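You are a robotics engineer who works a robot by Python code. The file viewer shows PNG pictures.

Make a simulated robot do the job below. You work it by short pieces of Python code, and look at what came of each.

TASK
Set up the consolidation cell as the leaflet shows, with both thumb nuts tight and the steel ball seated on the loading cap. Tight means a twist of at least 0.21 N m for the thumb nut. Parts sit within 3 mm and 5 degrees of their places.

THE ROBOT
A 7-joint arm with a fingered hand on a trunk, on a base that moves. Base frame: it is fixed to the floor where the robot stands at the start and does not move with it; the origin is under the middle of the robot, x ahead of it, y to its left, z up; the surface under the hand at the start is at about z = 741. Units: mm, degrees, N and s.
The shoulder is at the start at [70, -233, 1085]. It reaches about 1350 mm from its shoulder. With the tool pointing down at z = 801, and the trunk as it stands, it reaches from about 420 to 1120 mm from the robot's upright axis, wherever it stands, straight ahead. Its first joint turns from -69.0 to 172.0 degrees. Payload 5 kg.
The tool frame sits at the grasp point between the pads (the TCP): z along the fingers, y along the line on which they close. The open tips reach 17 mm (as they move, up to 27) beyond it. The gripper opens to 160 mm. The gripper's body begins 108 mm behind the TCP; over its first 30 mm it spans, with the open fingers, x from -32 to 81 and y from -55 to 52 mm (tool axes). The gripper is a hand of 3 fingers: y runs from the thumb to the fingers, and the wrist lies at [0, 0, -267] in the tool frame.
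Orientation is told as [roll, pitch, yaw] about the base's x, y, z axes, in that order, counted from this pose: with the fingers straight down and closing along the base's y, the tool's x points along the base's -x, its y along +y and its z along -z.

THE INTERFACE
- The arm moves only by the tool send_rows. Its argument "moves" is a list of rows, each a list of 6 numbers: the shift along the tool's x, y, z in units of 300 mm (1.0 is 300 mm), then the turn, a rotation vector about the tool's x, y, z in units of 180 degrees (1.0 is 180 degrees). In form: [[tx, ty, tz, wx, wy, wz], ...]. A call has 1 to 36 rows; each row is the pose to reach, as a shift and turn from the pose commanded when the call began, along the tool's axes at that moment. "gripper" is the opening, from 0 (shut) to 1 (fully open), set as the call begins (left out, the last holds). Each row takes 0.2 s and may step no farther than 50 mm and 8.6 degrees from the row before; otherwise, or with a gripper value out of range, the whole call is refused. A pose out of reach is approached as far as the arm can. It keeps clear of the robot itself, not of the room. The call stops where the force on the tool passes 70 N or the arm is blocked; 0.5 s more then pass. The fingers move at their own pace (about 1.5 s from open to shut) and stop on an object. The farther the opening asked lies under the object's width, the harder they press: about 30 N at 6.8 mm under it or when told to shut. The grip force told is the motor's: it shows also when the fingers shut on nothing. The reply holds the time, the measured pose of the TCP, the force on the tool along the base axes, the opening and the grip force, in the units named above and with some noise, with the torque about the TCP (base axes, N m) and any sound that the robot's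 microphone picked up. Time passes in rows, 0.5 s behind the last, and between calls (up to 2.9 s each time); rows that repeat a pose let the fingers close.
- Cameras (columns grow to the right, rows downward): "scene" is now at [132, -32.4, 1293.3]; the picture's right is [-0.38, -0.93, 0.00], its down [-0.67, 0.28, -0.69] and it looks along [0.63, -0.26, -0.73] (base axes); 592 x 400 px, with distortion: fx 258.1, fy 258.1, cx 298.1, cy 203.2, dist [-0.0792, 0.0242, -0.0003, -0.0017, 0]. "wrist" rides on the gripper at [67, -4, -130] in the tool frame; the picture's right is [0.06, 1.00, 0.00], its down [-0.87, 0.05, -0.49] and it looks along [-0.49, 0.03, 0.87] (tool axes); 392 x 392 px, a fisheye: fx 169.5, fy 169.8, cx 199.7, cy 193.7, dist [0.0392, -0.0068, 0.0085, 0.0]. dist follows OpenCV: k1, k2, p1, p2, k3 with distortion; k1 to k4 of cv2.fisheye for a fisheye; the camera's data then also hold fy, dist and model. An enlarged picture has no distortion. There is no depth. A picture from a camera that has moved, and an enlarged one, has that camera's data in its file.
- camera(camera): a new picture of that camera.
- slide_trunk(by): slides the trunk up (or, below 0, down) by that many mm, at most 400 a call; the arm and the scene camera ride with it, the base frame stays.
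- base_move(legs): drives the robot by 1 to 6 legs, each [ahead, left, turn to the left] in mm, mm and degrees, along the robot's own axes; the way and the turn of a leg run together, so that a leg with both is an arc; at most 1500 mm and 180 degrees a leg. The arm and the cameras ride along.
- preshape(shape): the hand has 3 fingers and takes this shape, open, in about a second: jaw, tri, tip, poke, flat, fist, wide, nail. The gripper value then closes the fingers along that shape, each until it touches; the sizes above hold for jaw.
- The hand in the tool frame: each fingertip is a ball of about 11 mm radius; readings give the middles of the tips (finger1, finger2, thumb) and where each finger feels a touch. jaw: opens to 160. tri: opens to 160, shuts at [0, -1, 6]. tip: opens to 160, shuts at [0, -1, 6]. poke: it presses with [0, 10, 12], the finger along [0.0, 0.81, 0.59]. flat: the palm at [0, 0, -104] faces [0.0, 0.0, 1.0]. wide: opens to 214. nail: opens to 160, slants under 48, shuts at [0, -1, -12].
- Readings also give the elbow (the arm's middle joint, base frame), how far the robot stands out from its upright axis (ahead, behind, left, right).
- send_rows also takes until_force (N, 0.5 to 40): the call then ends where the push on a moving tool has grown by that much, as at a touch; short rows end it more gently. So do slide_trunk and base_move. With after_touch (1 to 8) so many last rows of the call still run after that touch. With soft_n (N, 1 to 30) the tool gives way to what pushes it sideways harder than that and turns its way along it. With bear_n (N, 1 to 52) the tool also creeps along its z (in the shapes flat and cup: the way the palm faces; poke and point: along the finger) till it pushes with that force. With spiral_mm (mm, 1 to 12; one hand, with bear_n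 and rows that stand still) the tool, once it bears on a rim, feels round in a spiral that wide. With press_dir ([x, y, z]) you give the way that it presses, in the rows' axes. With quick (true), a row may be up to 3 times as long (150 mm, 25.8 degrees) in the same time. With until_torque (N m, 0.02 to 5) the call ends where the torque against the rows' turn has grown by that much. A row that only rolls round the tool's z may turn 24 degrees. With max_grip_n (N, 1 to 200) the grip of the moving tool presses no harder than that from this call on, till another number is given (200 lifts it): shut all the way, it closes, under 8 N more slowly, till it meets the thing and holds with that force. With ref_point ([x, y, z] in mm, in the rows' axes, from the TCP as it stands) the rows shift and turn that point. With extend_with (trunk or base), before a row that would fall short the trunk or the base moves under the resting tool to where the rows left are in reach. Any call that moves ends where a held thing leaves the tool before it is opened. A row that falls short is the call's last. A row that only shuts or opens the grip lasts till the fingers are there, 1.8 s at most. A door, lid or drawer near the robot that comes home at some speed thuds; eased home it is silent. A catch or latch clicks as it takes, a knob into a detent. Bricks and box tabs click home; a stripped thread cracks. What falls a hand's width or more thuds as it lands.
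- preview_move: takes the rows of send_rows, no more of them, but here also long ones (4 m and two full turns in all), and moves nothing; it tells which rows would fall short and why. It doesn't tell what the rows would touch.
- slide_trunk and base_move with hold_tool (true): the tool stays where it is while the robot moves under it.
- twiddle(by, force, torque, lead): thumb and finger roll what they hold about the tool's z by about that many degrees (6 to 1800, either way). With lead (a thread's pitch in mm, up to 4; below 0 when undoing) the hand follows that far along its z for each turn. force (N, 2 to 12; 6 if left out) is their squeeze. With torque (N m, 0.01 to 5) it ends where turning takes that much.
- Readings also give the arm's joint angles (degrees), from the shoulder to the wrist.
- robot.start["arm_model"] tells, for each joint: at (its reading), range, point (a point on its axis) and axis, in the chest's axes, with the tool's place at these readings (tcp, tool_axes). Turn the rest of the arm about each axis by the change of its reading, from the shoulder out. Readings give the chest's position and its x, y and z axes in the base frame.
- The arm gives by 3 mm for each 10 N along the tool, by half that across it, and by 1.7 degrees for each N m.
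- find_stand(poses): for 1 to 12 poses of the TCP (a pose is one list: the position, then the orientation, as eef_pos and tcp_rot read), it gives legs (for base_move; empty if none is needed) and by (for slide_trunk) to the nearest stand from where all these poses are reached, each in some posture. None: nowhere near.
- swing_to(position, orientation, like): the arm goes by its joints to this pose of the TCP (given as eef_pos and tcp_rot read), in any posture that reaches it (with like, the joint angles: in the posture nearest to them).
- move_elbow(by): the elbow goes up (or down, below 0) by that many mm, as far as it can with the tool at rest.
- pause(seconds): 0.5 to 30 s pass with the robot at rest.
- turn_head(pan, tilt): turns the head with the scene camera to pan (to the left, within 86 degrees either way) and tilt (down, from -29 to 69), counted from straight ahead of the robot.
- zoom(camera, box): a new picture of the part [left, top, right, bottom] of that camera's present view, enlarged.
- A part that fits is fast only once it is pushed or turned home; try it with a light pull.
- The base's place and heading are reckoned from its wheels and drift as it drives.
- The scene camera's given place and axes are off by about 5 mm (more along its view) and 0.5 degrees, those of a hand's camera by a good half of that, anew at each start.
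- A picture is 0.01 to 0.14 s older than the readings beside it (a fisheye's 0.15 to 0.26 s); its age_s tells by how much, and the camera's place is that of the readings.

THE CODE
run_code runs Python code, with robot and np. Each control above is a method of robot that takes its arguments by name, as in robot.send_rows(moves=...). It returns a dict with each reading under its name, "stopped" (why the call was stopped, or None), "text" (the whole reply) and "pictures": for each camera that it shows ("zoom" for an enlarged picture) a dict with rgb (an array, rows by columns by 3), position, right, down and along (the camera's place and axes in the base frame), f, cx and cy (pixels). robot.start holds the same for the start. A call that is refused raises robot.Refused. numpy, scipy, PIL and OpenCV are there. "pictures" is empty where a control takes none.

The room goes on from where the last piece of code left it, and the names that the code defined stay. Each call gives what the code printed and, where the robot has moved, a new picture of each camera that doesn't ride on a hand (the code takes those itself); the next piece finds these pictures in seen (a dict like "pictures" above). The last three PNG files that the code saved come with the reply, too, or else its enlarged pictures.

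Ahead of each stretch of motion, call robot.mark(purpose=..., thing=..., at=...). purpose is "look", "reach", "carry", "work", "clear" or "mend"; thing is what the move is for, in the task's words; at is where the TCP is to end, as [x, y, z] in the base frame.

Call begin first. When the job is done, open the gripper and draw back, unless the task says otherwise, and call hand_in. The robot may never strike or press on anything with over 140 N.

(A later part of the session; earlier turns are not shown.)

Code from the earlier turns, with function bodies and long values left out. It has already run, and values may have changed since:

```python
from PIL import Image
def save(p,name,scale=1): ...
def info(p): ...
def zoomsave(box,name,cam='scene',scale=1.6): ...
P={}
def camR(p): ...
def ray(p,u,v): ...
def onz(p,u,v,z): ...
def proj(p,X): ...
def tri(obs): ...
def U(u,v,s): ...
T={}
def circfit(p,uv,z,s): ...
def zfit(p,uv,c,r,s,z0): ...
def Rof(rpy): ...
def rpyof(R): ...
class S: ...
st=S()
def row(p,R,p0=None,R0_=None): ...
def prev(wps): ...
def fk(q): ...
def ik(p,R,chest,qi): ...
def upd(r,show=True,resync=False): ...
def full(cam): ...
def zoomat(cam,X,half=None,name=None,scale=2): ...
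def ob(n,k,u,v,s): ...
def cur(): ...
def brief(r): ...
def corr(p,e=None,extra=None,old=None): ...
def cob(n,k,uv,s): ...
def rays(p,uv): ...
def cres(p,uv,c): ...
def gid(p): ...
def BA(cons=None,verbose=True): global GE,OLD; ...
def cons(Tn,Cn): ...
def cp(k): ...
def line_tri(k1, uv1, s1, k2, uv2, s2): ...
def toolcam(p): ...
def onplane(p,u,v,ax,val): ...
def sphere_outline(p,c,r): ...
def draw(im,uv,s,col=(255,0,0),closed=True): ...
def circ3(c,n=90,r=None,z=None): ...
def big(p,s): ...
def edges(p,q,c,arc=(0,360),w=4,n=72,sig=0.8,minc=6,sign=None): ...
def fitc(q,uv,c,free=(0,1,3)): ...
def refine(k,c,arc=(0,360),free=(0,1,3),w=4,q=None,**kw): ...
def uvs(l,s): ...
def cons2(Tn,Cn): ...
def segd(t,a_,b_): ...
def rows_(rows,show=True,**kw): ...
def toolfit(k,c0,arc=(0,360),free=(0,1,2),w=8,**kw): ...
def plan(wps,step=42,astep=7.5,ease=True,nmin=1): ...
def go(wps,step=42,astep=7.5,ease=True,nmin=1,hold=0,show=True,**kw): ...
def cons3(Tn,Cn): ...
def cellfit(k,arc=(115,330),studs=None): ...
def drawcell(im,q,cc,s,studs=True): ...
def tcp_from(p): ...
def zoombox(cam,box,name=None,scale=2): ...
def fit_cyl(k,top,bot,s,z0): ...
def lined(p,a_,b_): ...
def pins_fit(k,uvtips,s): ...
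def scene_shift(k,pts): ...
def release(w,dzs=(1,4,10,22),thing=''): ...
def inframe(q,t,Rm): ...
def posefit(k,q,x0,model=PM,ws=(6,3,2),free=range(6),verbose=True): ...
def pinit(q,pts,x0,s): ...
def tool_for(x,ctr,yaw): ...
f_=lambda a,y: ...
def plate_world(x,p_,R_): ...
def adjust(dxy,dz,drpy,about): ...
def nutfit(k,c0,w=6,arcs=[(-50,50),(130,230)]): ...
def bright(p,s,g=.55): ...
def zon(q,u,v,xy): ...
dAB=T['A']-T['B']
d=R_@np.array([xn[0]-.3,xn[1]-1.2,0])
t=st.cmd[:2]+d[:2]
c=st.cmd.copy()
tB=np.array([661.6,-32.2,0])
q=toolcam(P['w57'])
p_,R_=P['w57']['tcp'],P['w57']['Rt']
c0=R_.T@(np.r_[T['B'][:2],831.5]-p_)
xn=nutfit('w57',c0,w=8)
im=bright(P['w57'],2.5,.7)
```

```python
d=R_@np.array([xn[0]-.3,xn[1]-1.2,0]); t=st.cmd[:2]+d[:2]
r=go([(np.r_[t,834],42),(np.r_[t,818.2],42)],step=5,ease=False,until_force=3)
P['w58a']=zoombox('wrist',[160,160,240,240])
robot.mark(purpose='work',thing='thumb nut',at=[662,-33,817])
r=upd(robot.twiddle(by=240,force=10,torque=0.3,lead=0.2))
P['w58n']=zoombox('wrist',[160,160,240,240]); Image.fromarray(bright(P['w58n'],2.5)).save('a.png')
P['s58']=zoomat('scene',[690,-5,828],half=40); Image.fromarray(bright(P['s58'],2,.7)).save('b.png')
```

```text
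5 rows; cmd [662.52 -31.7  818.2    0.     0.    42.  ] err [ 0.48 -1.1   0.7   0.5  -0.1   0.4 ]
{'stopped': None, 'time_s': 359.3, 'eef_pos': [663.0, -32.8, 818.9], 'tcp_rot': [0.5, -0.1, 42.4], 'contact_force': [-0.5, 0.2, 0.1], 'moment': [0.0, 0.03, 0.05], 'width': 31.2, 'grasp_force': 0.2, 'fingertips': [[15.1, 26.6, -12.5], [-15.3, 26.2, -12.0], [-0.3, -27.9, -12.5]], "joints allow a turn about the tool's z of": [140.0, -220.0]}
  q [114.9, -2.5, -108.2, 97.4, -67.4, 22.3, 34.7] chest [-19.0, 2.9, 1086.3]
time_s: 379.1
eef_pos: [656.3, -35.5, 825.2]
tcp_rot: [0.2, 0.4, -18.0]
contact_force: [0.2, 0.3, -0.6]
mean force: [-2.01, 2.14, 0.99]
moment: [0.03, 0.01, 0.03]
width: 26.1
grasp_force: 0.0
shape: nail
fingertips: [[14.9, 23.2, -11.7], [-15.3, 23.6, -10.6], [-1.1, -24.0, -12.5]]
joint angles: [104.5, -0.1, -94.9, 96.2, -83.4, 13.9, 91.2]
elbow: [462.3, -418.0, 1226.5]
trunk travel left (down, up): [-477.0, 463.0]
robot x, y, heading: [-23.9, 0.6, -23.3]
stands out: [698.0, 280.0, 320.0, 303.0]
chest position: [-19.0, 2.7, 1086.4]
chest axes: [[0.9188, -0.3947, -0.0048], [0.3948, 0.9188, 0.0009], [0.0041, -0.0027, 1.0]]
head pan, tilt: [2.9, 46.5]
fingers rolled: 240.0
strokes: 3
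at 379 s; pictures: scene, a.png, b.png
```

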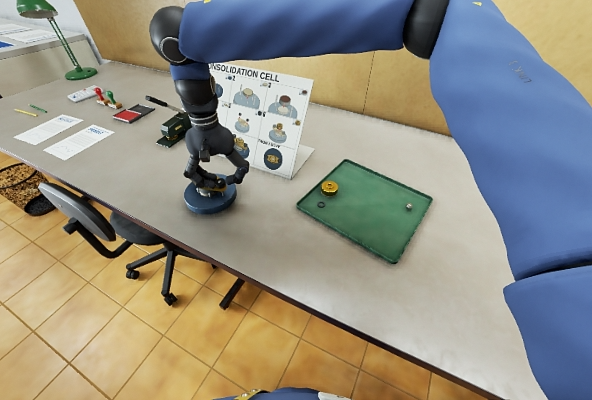

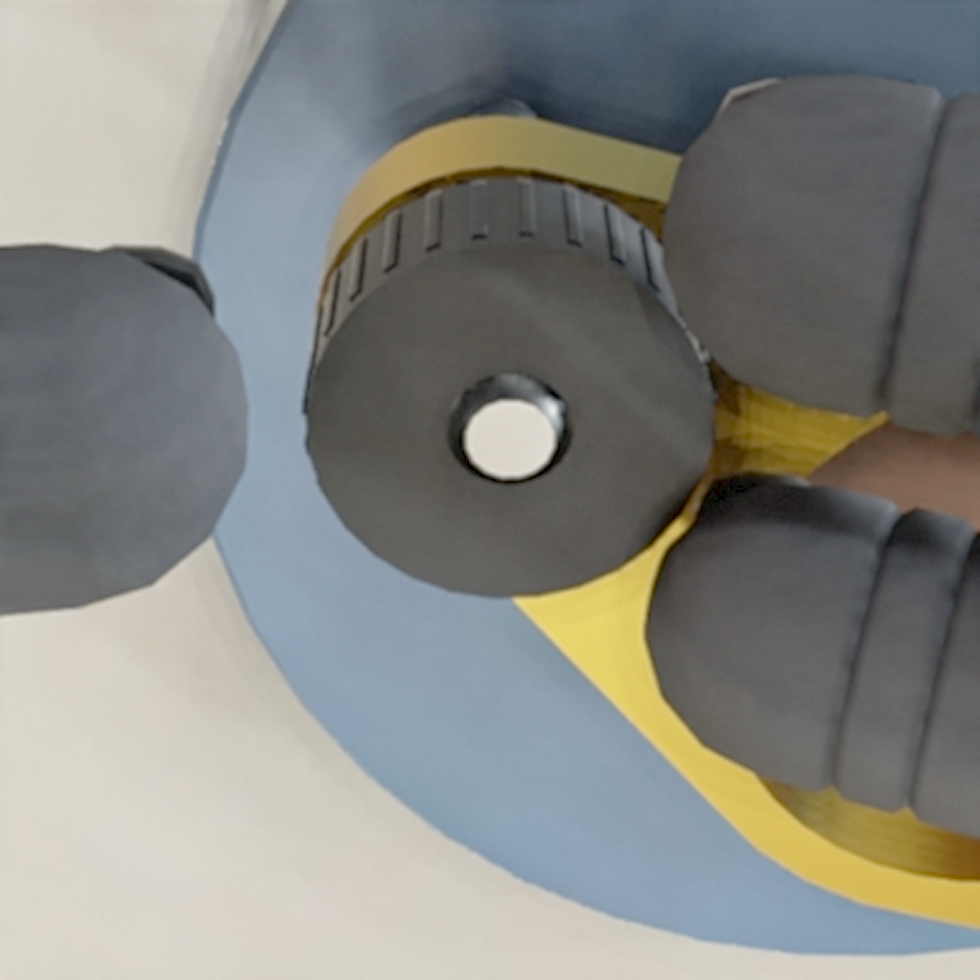

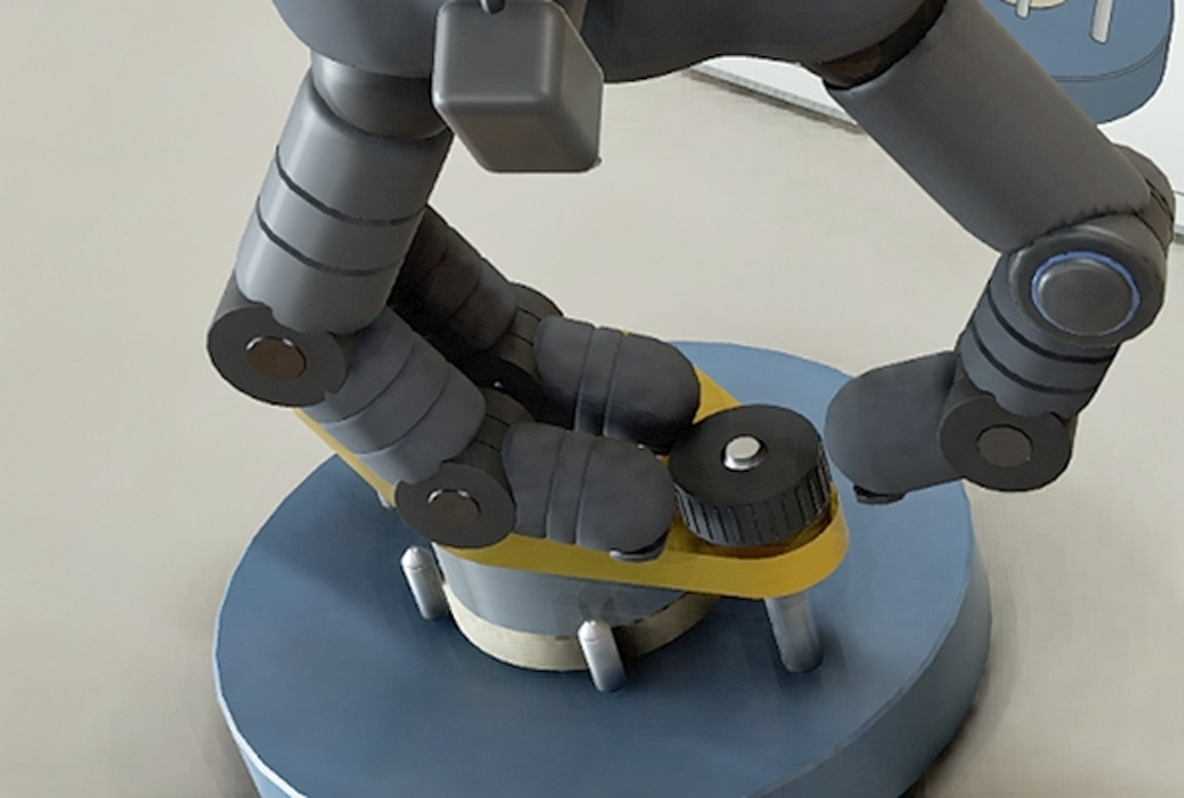

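```python
st.cmd=np.array([656.0,-34.6,825.2,.2,.4,-18.0])
q=toolcam(P['w58n']); p_,R_=P['w58n']['tcp'],P['w58n']['Rt']; print(p_)
c0=onplane(q,*U(510,427,2.5),2,-6); xn=nutfit('w58n',c0,w=6); print(c0)
print(nutfit('w58a',[0,1,-13],w=8))
r=upd(robot.pause(seconds=0.5),show=False); brief(r)
P['w59n']=zoombox('wrist',[160,160,240,240]); xn=nutfit('w59n',xn[:3],w=8); p_,R_=P['w59n']['tcp'],P['w59n']['Rt']; print(p_)
im=bright(P['w59n'],2.5,.7); draw(im,proj(toolcam(P['w59n']),circ3([*xn[:3],14])),2.5); Image.fromarray(im).save('a.png')
```

```text
[657.02 -37.03 826.28]
w58n [-1.5   3.95 -7.22  0.    0.    0.  ] [(25, -0.0), (20, 0.07)] 0.5181598382225749
[-2.21  4.05 -6.  ]
w58a [  2.74   0.73 -15.25   0.     0.     0.  ] [(4, 0.1), (2, -0.0)] 0.4445734351671415
[  2.74   0.73 -15.25   0.     0.     0.  ]
{'stopped': None, 'time_s': 379.6, 'eef_pos': [656.2, -35.5, 825.1], 'tcp_rot': [0.2, 0.4, -18.0], 'contact_force': [-0.3, -0.4, -0.2], 'mean force': [-0.35, 0.07, 0.06], 'moment': [0.01, -0.01, 0.01], 'width': 26.1, 'grasp_force': 0.1, 'fingertips': [[14.9, 23.2, -11.7], [-15.3, 23.6, -10.6], [-1.1, -24.0, -12.5]]}
  q [104.5, -0.1, -94.9, 96.2, -83.4, 13.9, 91.2] chest [-19.0, 2.8, 1086.4]
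w59n [-1.65  3.83 -7.21  0.    0.    0.  ] [(25, -0.07), (19, 0.0)] 0.49296488980966297
[656.91 -37.02 826.27]
at 380 s; pictures: scene, a.png
```

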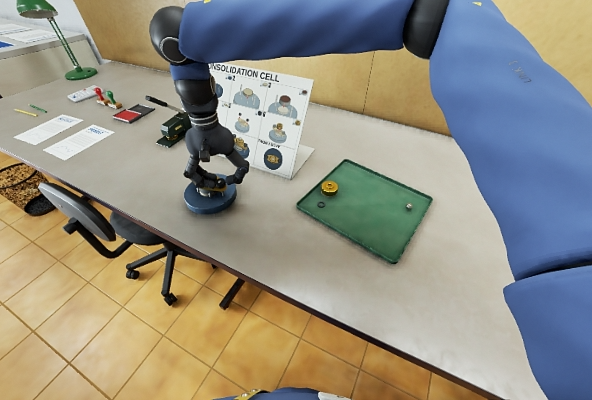

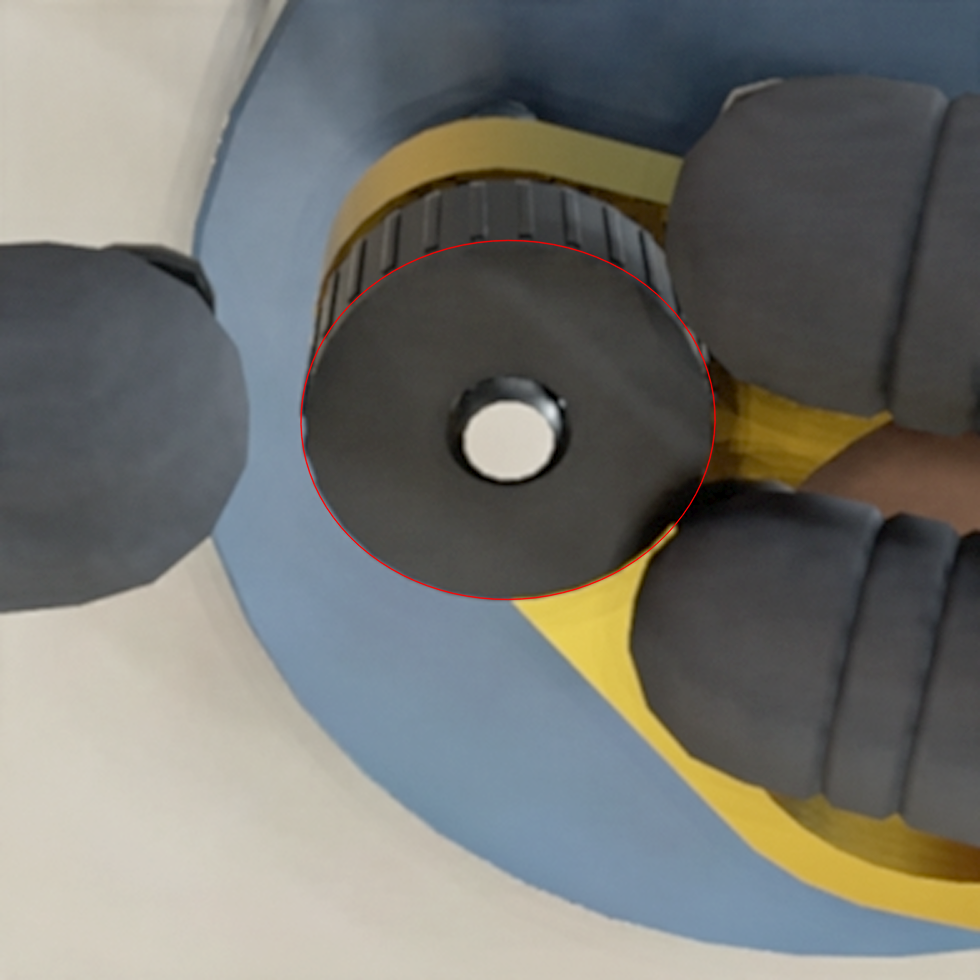

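```python
robot.mark(purpose='mend',thing='thumb nut',at=[661,-33,815])
d=R_@np.array([-2.4,2.4,0]); t=st.cmd[:2]+d[:2]; e=np.array([2.0,0.2,-18.])
r=go([(np.r_[t,823.5],e),(np.r_[t,812],e)],step=2,ease=False,until_force=2.5,gripper=31/160)
P['w60n']=zoombox('wrist',[160,160,240,240]); xn=nutfit('w60n',[0.3,1.3,-15.5],w=8); Image.fromarray(bright(P['w60n'],2.5,.7)).save('a.png')
```

```text
8 rows; cmd [659.02 -33.05 814.5    2.     0.2  -18.  ] err [ 2.28 -0.95 -0.    0.1   0.1   0.1 ]
{'stopped': "stopped in row 8: the force on the tool changed by as much as was asked; the commanded pose now lies on the row's line, as far along as the tool got", 'time_s': 382.0, 'eef_pos': [661.3, -34.0, 814.5], 'tcp_rot': [2.1, 0.3, -17.9], 'contact_force': [0.2, -0.2, 1.5], 'moment': [0.04, -0.04, 0.02], 'width': 30.1, 'grasp_force': 0.0, 'fingertips': [[15.5, 26.4, -11.5], [-15.4, 26.2, -11.9], [-0.3, -27.4, -12.8]], 'touch': [None, [-18.4, 19.9, -1.2], None], "joints allow a turn about the tool's z of": [80.0, -250.0], 'stopped in row 8': "the force on the tool changed by as much as was asked; the commanded pose now lies on the row's line, as far along as the tool got"}
  q [112.9, -0.7, -106.3, 98.5, -68.1, 20.1, 94.8] chest [-19.1, 2.3, 1084.9]
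w60n [ -0.72   1.15 -15.24   0.     0.     0.  ] [(25, 0.01), (13, -0.25)] 0.439358736246357
at 382 s; pictures: scene, a.png
```

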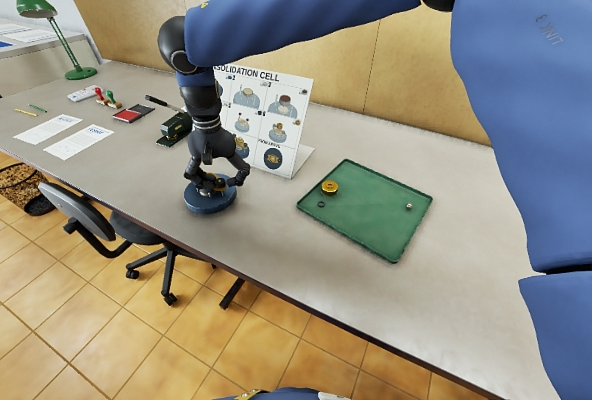

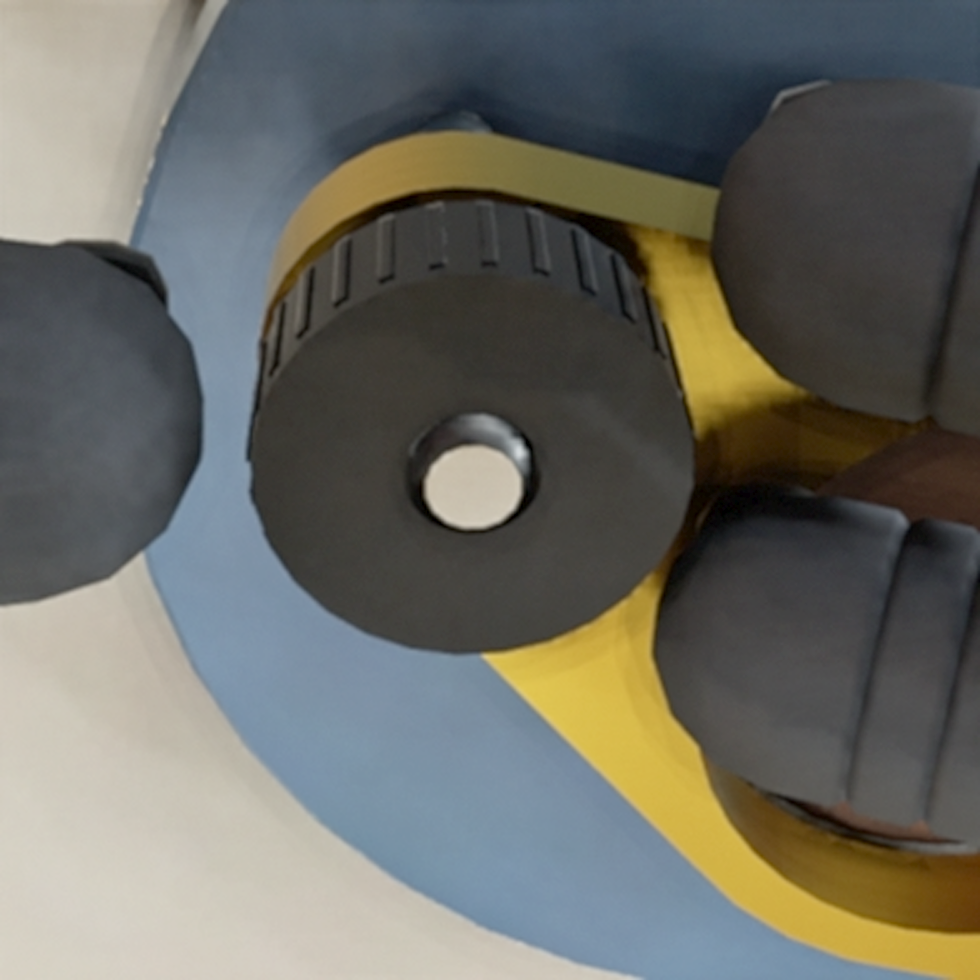

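```python
r=go([(st.cmd[:3]+[0,0,.4],st.cmd[3:])],ease=False,hold=1,gripper=0.0,max_grip_n=22)
def turn(deg,stepdeg,tq,about=(-.4,1.2,-12)):
    c=st.cmd.copy(); R1=Rof(c[3:]); piv=c[:3]+R1@np.array(about); out=[]
    for a in np.arange(stepdeg,deg+.01,stepdeg):
        e=c[3:]+[0,0,-a]; out.append(np.r_[piv-Rof(e)@np.array(about),e])
    r=rows_([row(o[:3],Rof(o[3:]),c[:3],R1) for o in out],until_torque=tq)
    out=np.array([c]+out); st.cmd=out[-1].copy() if not r['stopped'] else out[np.argmin(np.abs(out[:,5]-r['tcp_rot'][2]))].copy()
    return r
robot.mark(purpose='work',thing='thumb nut',at=[661,-33,815])
y0=st.last['tcp_rot'][2]
r=turn(50,1.4,0.26)
print('turned',y0-r['tcp_rot'][2]); print(r['text'][-300:])
P['w61n']=zoombox('wrist',[160,160,240,240]); Image.fromarray(bright(P['w61n'],2.5,.7)).save('a.png')
```

```text
2 rows; cmd [659.02 -33.05 814.9    2.     0.2  -18.  ] err [ 2.08 -1.15 -0.5   0.1   0.1   0.1 ]
{'stopped': None, 'time_s': 383.5, 'eef_pos': [661.1, -34.2, 814.4], 'tcp_rot': [2.1, 0.3, -17.9], 'contact_force': [1.1, 0.7, -0.2], 'moment': [0.02, -0.05, 0.03], 'width': 16.1, 'grasp_force': 22.8, 'fingertips': [[15.1, 18.1, -11.9], [-14.6, 18.4, -12.3], [-0.2, -20.1, -14.0]], 'touch': [[9.0, 12.4, -11.7], [-10.9, 11.8, -12.1], [-0.2, -10.6, -14.6]], "joints allow a turn about the tool's z of": [80.0, -250.0]}
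  q [112.9, -0.7, -106.2, 98.5, -68.1, 20.1, 94.8] chest [-18.8, 2.4, 1084.9]
{'stopped': 'stopped in row 27: the torque grew by the amount asked; the commanded pose is now the measured one', 'time_s': 392.9, 'eef_pos': [659.9, -31.8, 814.6], 'tcp_rot': [1.8, 0.0, -54.0], 'contact_force': [0.4, 2.9, 0.1], 'moment': [-0.05, 0.03, 0.18], 'width': 14.9, 'grasp_force': 21.8, 'fingertips': [[14.8, 13.3, -12.8], [-15.1, 18.9, -12.2], [-0.2, -20.2, -12.9]], 'touch': [[9.1, 9.8, -13.1], [-10.6, 11.7, -13.5], [-0.6, -10.5, -11.7]], "joints allow a turn about the tool's z of": [40.0, -260.0], 'stopped in row 27': 'the torque grew by the amount asked; the commanded pose is now the measured one'}
  q [112.1, -0.9, -105.0, 99.0, -70.0, 18.1, 131.4] chest [-18.9, 2.5, 1085.4]
turned 36.1
23.3]
stands out: [707.0, 280.0, 318.0, 306.0]
chest position: [-18.9, 2.5, 1085.4]
chest axes: [[0.9187, -0.3949, -0.0047], [0.3949, 0.9187, 0.0007], [0.004, -0.0025, 1.0]]
head pan, tilt: [2.9, 46.5]
stopped in row 27: the torque grew by the amount asked; the commanded pose is now the measured one
at 393 s; pictures: scene, a.png
```

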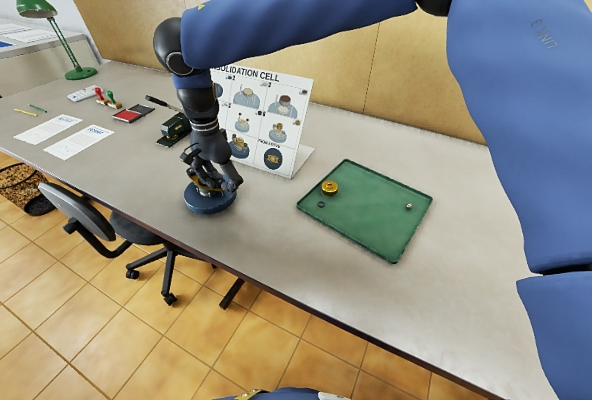

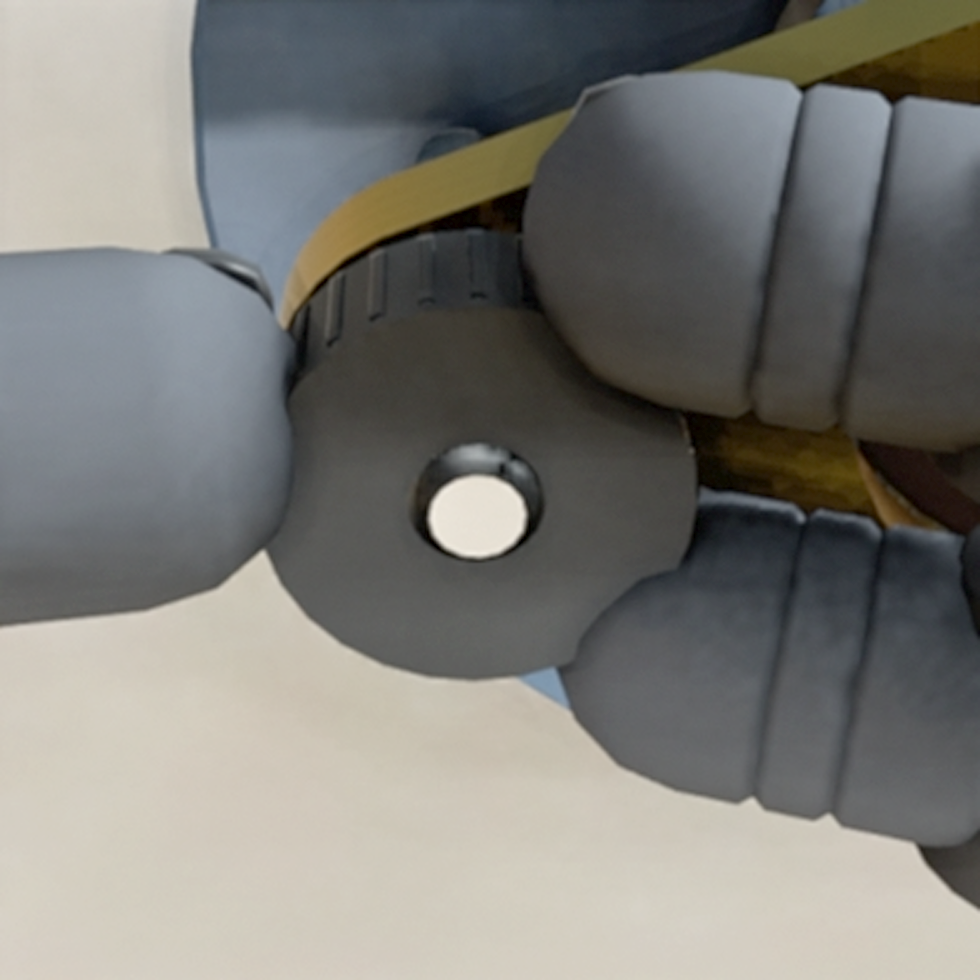

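```python
r=turn(14,0.7,0.14,about=(-2.5,1.5,-12))
print(r['tcp_rot'],r['moment'])
P['w62n']=zoombox('wrist',[160,160,240,240]); Image.fromarray(bright(P['w62n'],2.5,.7)).save('a.png')
P['s62']=zoomat('scene',[690,-5,828],half=40); Image.fromarray(bright(P['s62'],2,.7)).save('b.png')
print([k for k in r if k not in('pictures',)])
```

```text
{'stopped': 'stopped in row 20: the torque grew by the amount asked; the commanded pose is now the measured one', 'time_s': 400.1, 'eef_pos': [658.8, -31.1, 814.7], 'tcp_rot': [1.8, 0.1, -66.5], 'contact_force': [-0.3, 0.7, 0.7], 'moment': [0.03, -0.01, 0.29], 'width': 14.8, 'grasp_force': 21.7, 'fingertips': [[15.1, 13.2, -12.3], [-15.1, 18.9, -12.2], [-0.2, -20.2, -12.9]], 'touch': [[7.6, 9.2, -11.2], [-11.9, 12.8, -13.2], [0.0, -12.6, -13.3]], "joints allow a turn about the tool's z of": [30.0, -270.0], 'stopped in row 20': 'the torque grew by the amount asked; the commanded pose is now the measured one'}
  q [110.9, -0.9, -103.5, 98.7, -72.1, 17.0, 143.4] chest [-18.9, 2.3, 1085.4]
[1.8, 0.1, -66.5] [0.03, -0.01, 0.29]
['stopped', 'text', 'time_s', 'eef_pos', 'tcp_rot', 'contact_force', 'moment', 'width', 'grasp_force', 'shape', 'fingertips', 'touch', 'joint angles', 'elbow', "joints allow a turn about the tool's z of", 'trunk travel left (down, up)', 'robot x, y, heading', 'stands out', 'chest position', 'chest axes', 'head pan, tilt', 'stopped in row 20']
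at 400 s; pictures: scene, a.png, b.png
```

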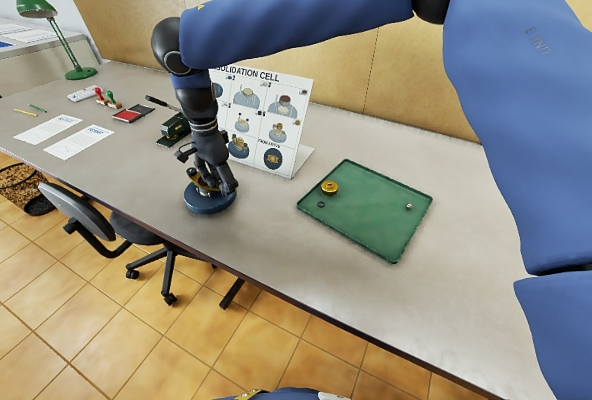

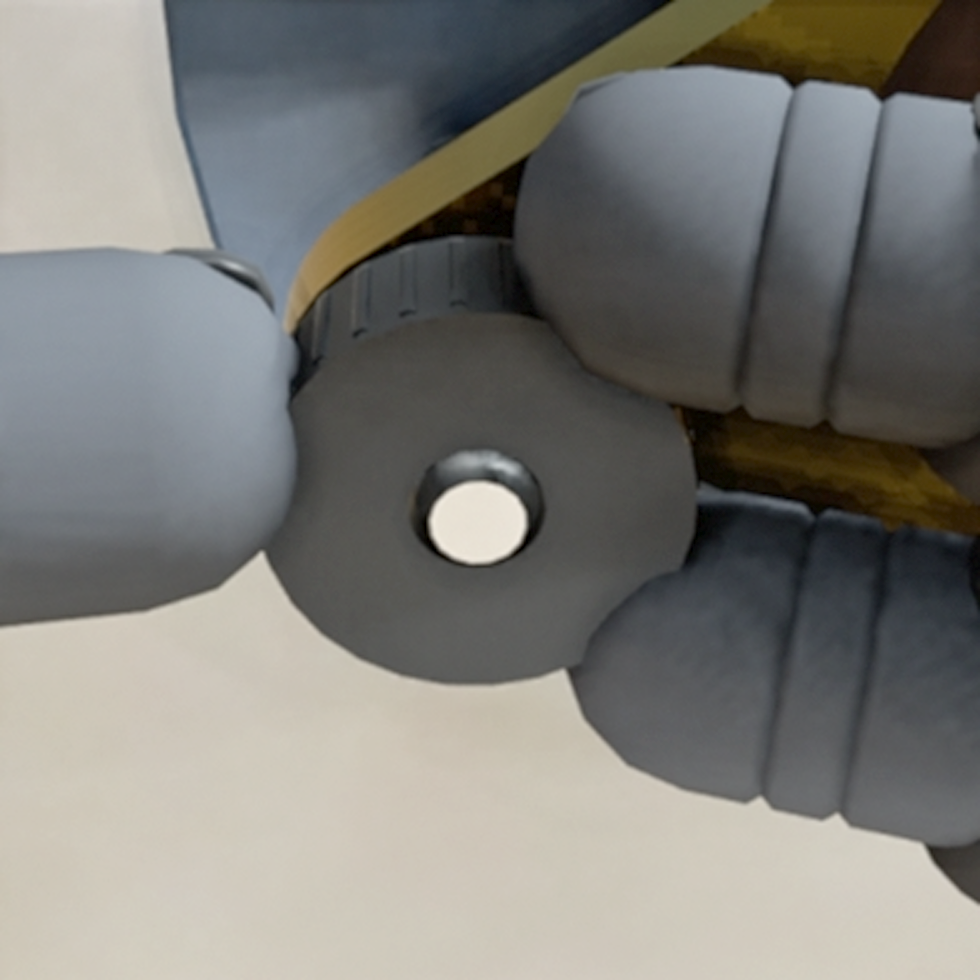

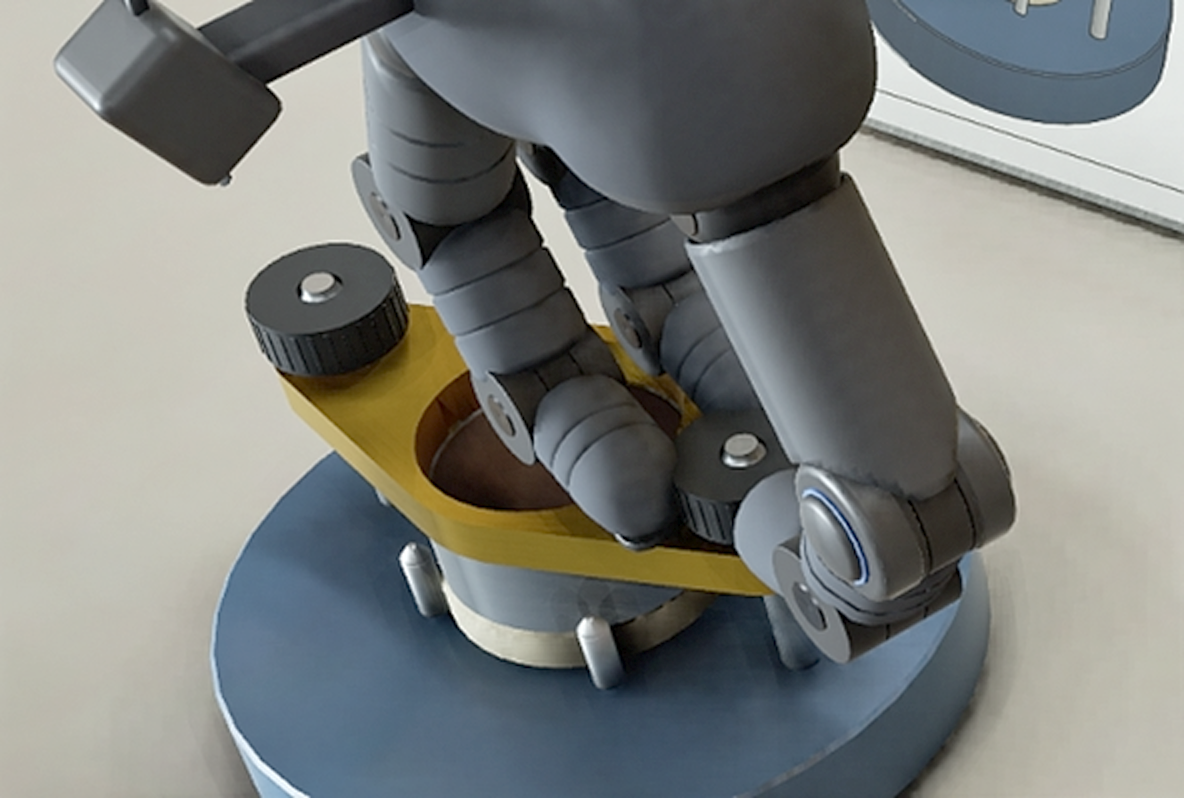

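```python
st.cmd=np.r_[st.last['eef_pos'],st.last['tcp_rot']].astype(float)
robot.mark(purpose='clear',thing='thumb nut',at=[659,-31,840])
c=st.cmd.copy(); sh_=Rof(c[3:])@np.array([-2.,0,0])
rows=[row(c[:3]+sh_*min(1,i/1.)+[0,0,dz],Rof(c[3:]),c[:3],Rof(c[3:])) for i,dz in enumerate((0,1,8,24))]
r=rows_(rows,gripper=33/160,show=False); st.cmd[:3]+=sh_+[0,0,24]
robot.mark(purpose='reach',thing='thumb nut',at=[739,37,814])
r=go([([697,2,850],[.8,0,-36]),([737.6,36.5,842],-5)],step=22)
r=upd(robot.pause(seconds=0.5),show=False)
P['w63']=zoombox('wrist',[150,130,250,230])
q=toolcam(P['w63']); p_,R_=P['w63']['tcp'],P['w63']['Rt']
c0=R_.T@(np.r_[T['A'][:2],832]-p_); xn=nutfit('w63',c0,w=10); print(c0,p_)
im=bright(P['w63'],2.5,.7); draw(im,proj(q,circ3([*xn[:3],14])),2.5); Image.fromarray(im).save('a.png')
P['s63']=zoomat('scene',[690,-5,828],half=40); Image.fromarray(bright(P['s63'],2,.7)).save('b.png')
```

```text
10 rows; cmd [737.6  36.5 842.   -0.    0.   -5. ] err [ 2.4  0.3 -0.7 -0.2  0.2 -0.6]
{'stopped': None, 'time_s': 404.7, 'eef_pos': [740.0, 36.8, 841.3], 'tcp_rot': [-0.2, 0.2, -5.6], 'contact_force': [0.7, 0.0, 0.3], 'moment': [0.02, 0.02, -0.03], 'width': 33.7, 'grasp_force': 0.1, 'fingertips': [[15.0, 27.7, -10.7], [-15.3, 26.9, -11.8], [0.1, -29.3, -12.8]], "joints allow a turn about the tool's z of": [100.0, -80.0]}
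  q [120.0, -14.1, -115.1, 82.0, -61.4, 33.0, 80.4] chest [-17.7, 3.9, 1086.0]
w63 [1.21 0.81 9.53 0.   0.   0.  ] [(34, -0.04), (21, 0.67)] 0.4672033156869101
[0.83 1.9  7.78] [739.3   35.42 839.79]
at 405 s; pictures: scene, a.png, b.png
```

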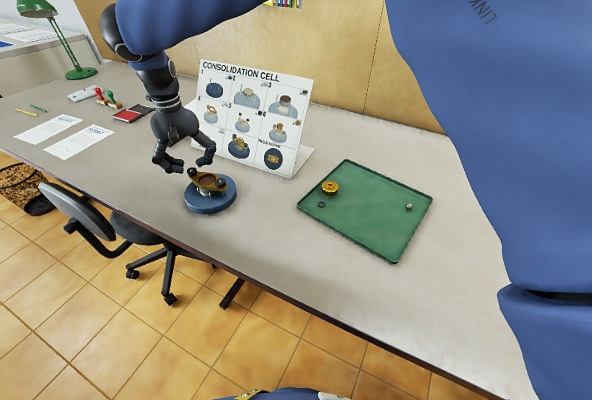

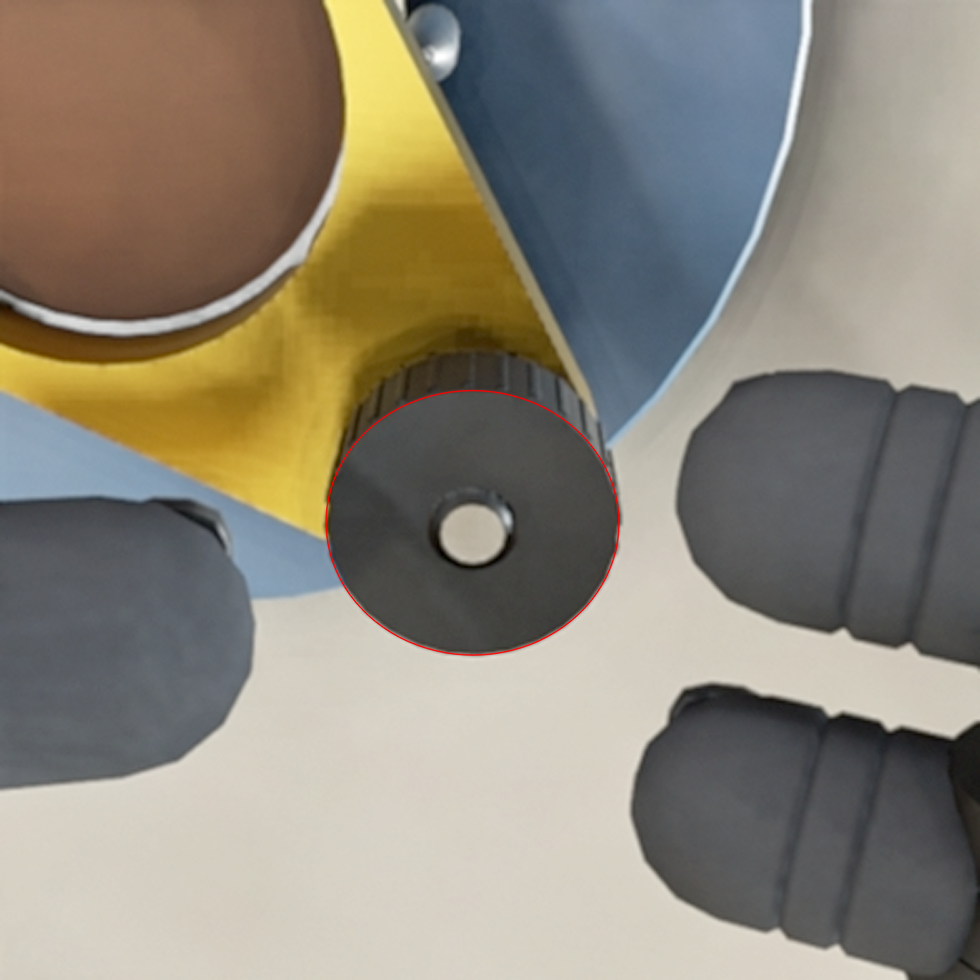

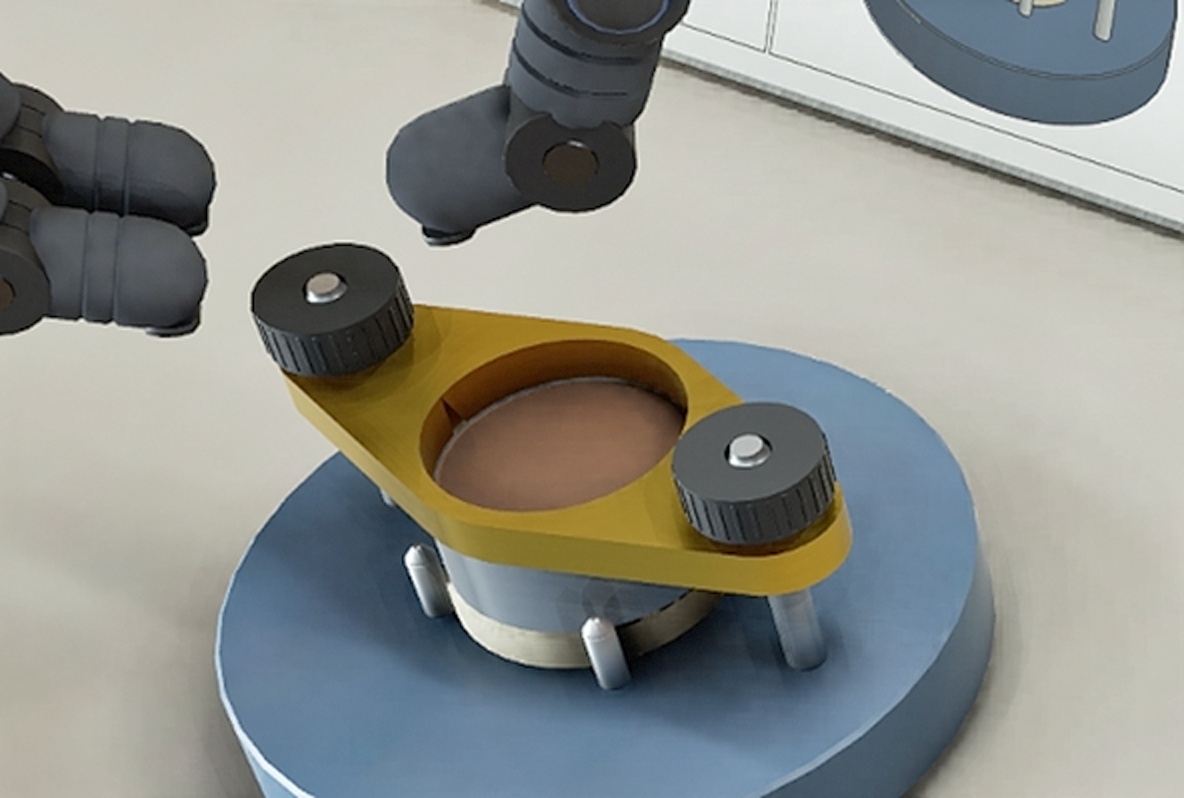

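```python
d=R_@np.array([xn[0]+.2,xn[1]-1.4,0]); t=st.cmd[:2]+d[:2]
r=go([(np.r_[t,834],-5),(np.r_[t,815.3],-5)],step=4,ease=False,until_force=2.5)
r=go([(st.cmd[:3],st.cmd[3:])],ease=False,hold=1,gripper=0.0,max_grip_n=22)
P['w64n']=zoombox('wrist',[160,160,240,240])
robot.mark(purpose='work',thing='thumb nut',at=[739,37,815])
y0=st.last['tcp_rot'][2]
r=turn(43,1.2,0.28)
print('turned',y0-r['tcp_rot'][2])
P['w65n']=zoombox('wrist',[160,160,240,240]); Image.fromarray(np.hstack([bright(P['w64n'],2,.6),bright(P['w65n'],2,.6)])).save('a.png')
```

```text
7 rows; cmd [736.14  36.05 815.3    0.     0.    -5.  ] err [ 1.66  0.55 -0.6  -0.2   0.1  -0.8 ]
{'stopped': "stopped in row 7: the force on the tool changed by as much as was asked; the commanded pose now lies on the row's line, as far along as the tool got", 'time_s': 407.5, 'eef_pos': [737.8, 36.6, 814.7], 'tcp_rot': [-0.2, 0.1, -5.8], 'contact_force': [0.2, 0.2, 1.3], 'moment': [0.01, 0.03, -0.02], 'width': 33.7, 'grasp_force': 0.0, 'fingertips': [[15.0, 27.7, -10.7], [-15.3, 26.9, -11.8], [0.7, -28.2, -13.1]], 'touch': [None, None, [0.7, -28.4, -2.3]], "joints allow a turn about the tool's z of": [100.0, -90.0], 'stopped in row 7': "the force on the tool changed by as much as was asked; the commanded pose now lies on the row's line, as far along as the tool got"}
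  q [118.6, -14.3, -116.1, 82.7, -60.0, 31.4, 81.3] chest [-17.7, 3.9, 1085.7]
2 rows; cmd [736.14  36.05 815.3    0.     0.    -5.  ] err [ 0.96  0.35 -0.5   0.    0.1  -0.6 ]
{'stopped': None, 'time_s': 409.2, 'eef_pos': [737.1, 36.4, 814.8], 'tcp_rot': [0.0, 0.1, -5.6], 'contact_force': [0.4, 2.7, 0.6], 'mean force': [0.56, 0.97, 1.02], 'moment': [0.16, -0.07, -0.05], 'width': 17.7, 'grasp_force': 22.3, 'fingertips': [[14.1, 18.1, -11.8], [-15.7, 19.9, -11.6], [-0.1, -21.1, -14.1]], 'touch': [[8.4, 10.4, -2.5], [-9.2, 12.8, -3.6], [-0.8, -12.2, -13.9]], "joints allow a turn about the tool's z of": [100.0, -90.0]}
  q [118.5, -14.1, -116.0, 82.8, -59.9, 31.2, 81.5] chest [-17.5, 4.1, 1085.7]
{'stopped': 'stopped in row 14: the torque grew by the amount asked; the commanded pose is now the measured one', 'time_s': 414.9, 'eef_pos': [737.7, 36.2, 814.9], 'tcp_rot': [0.4, 0.2, -19.8], 'contact_force': [0.4, 0.6, 0.2], 'moment': [0.06, -0.05, 0.2], 'width': 16.1, 'grasp_force': 22.0, 'fingertips': [[15.0, 14.5, -11.9], [-14.5, 19.9, -11.6], [-0.1, -21.1, -14.1]], 'touch': [[9.1, 9.7, -12.3], [-9.0, 13.1, -2.3], [0.3, -13.5, -12.5]], "joints allow a turn about the tool's z of": [80.0, -100.0], 'stopped in row 14': 'the torque grew by the amount asked; the commanded pose is now the measured one'}
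  q [116.5, -13.3, -113.4, 82.3, -63.3, 29.4, 93.7] chest [-17.6, 3.8, 1085.7]
turned 14.200000000000001
at 415 s; pictures: scene, a.png
```

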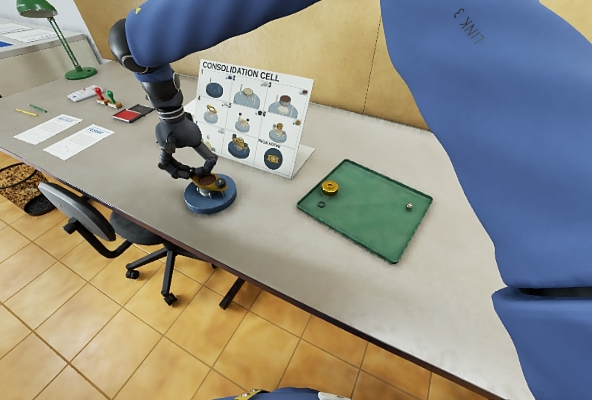

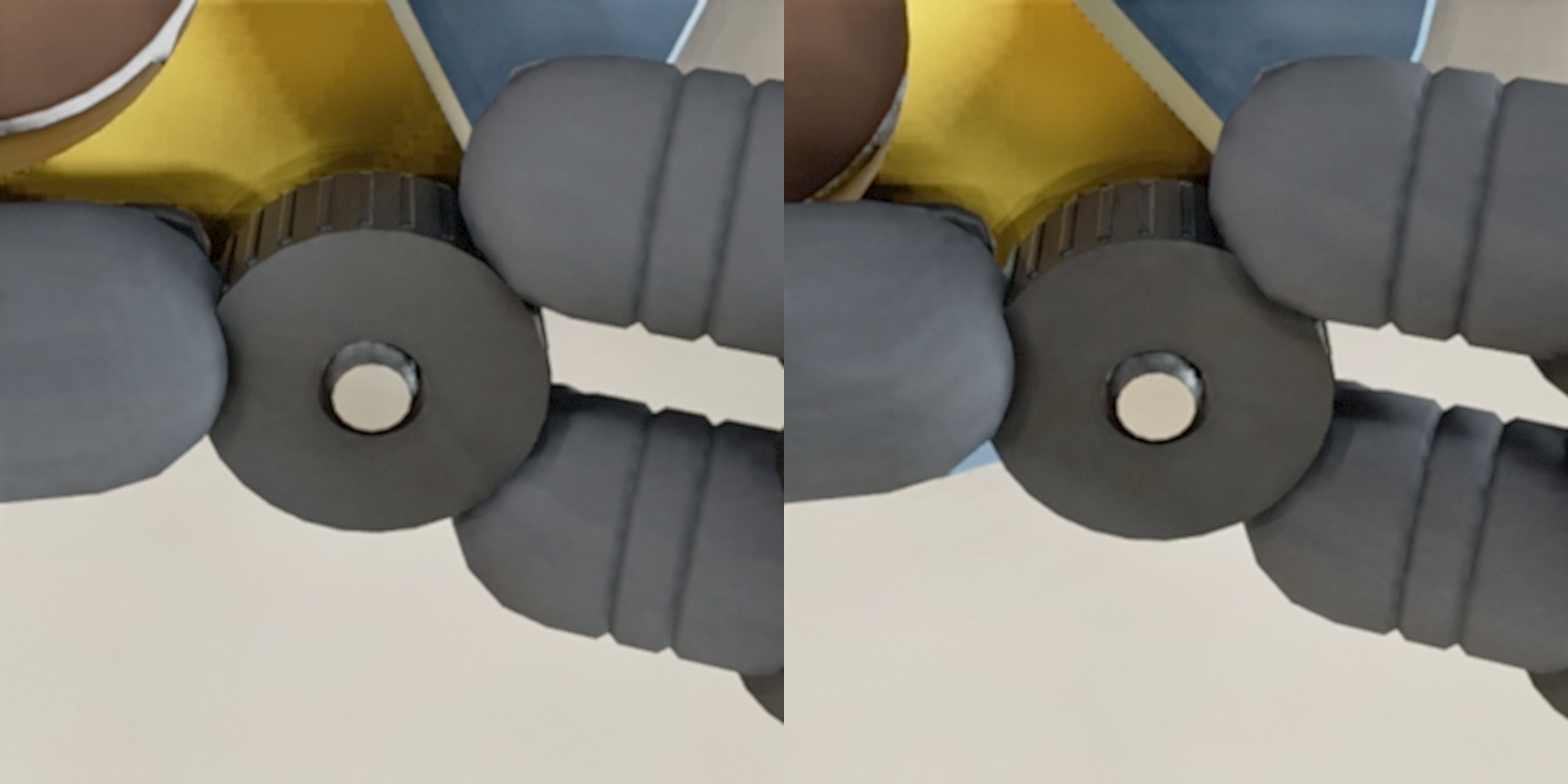

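```python
st.cmd=np.r_[st.last['eef_pos'],st.last['tcp_rot']].astype(float)
robot.mark(purpose='mend',thing='thumb nut',at=[737.5,36.5,816.3])
pt,e=adjust(Rof(st.cmd[3:])@np.array([-.6,0,0]),1.5,[2.3,0,0],np.array([0,1,-12.]))
r=go([(pt,e)],ease=False,nmin=3,gripper=27/160)
r=go([(st.cmd[:3],st.cmd[3:])],ease=False,hold=1,gripper=0.0,max_grip_n=22)
P['w66n']=zoombox('wrist',[160,160,240,240]); Image.fromarray(bright(P['w66n'],2.5,.6)).save('a.png')
P['s66']=zoomat('scene',[738,37,825],half=20); Image.fromarray(bright(P['s66'],2,.55)).save('b.png')
```

```text
3 rows; cmd [738.43  36.45 816.37   2.7    0.2  -19.8 ] err [-1.13 -0.15 -0.17 -0.1   0.1   0.1 ]
{'stopped': None, 'time_s': 416.4, 'eef_pos': [737.3, 36.3, 816.2], 'tcp_rot': [2.6, 0.3, -19.7], 'contact_force': [-0.3, -0.9, -0.6], 'moment': [0.02, 0.01, -0.02], 'width': 26.4, 'grasp_force': 0.1, 'fingertips': [[15.4, 23.6, -11.4], [-14.6, 23.9, -12.0], [-1.1, -25.5, -13.1]], "joints allow a turn about the tool's z of": [80.0, -120.0]}
  q [115.9, -11.4, -112.4, 83.8, -62.0, 28.0, 94.4] chest [-17.6, 3.7, 1085.7]
2 rows; cmd [738.43  36.45 816.37   2.7    0.2  -19.8 ] err [-0.63 -0.55 -0.47 -0.1   0.1   0.1 ]
{'stopped': None, 'time_s': 417.5, 'eef_pos': [737.8, 35.9, 815.9], 'tcp_rot': [2.6, 0.3, -19.7], 'contact_force': [0.8, 1.2, 0.1], 'mean force': [0.44, 0.57, 0.19], 'moment': [0.01, 0.01, 0.02], 'width': 19.0, 'grasp_force': 15.2, 'fingertips': [[14.7, 17.8, -12.2], [-15.6, 20.5, -11.4], [0.0, -21.6, -14.2]], 'touch': [[10.1, 11.1, -13.4], [-9.9, 13.7, -12.2], [1.6, -10.8, -13.7]], "joints allow a turn about the tool's z of": [80.0, -120.0]}
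  q [115.9, -11.5, -112.4, 83.7, -62.0, 28.0, 94.4] chest [-17.4, 3.8, 1085.6]
at 418 s; pictures: scene, a.png, b.png
```

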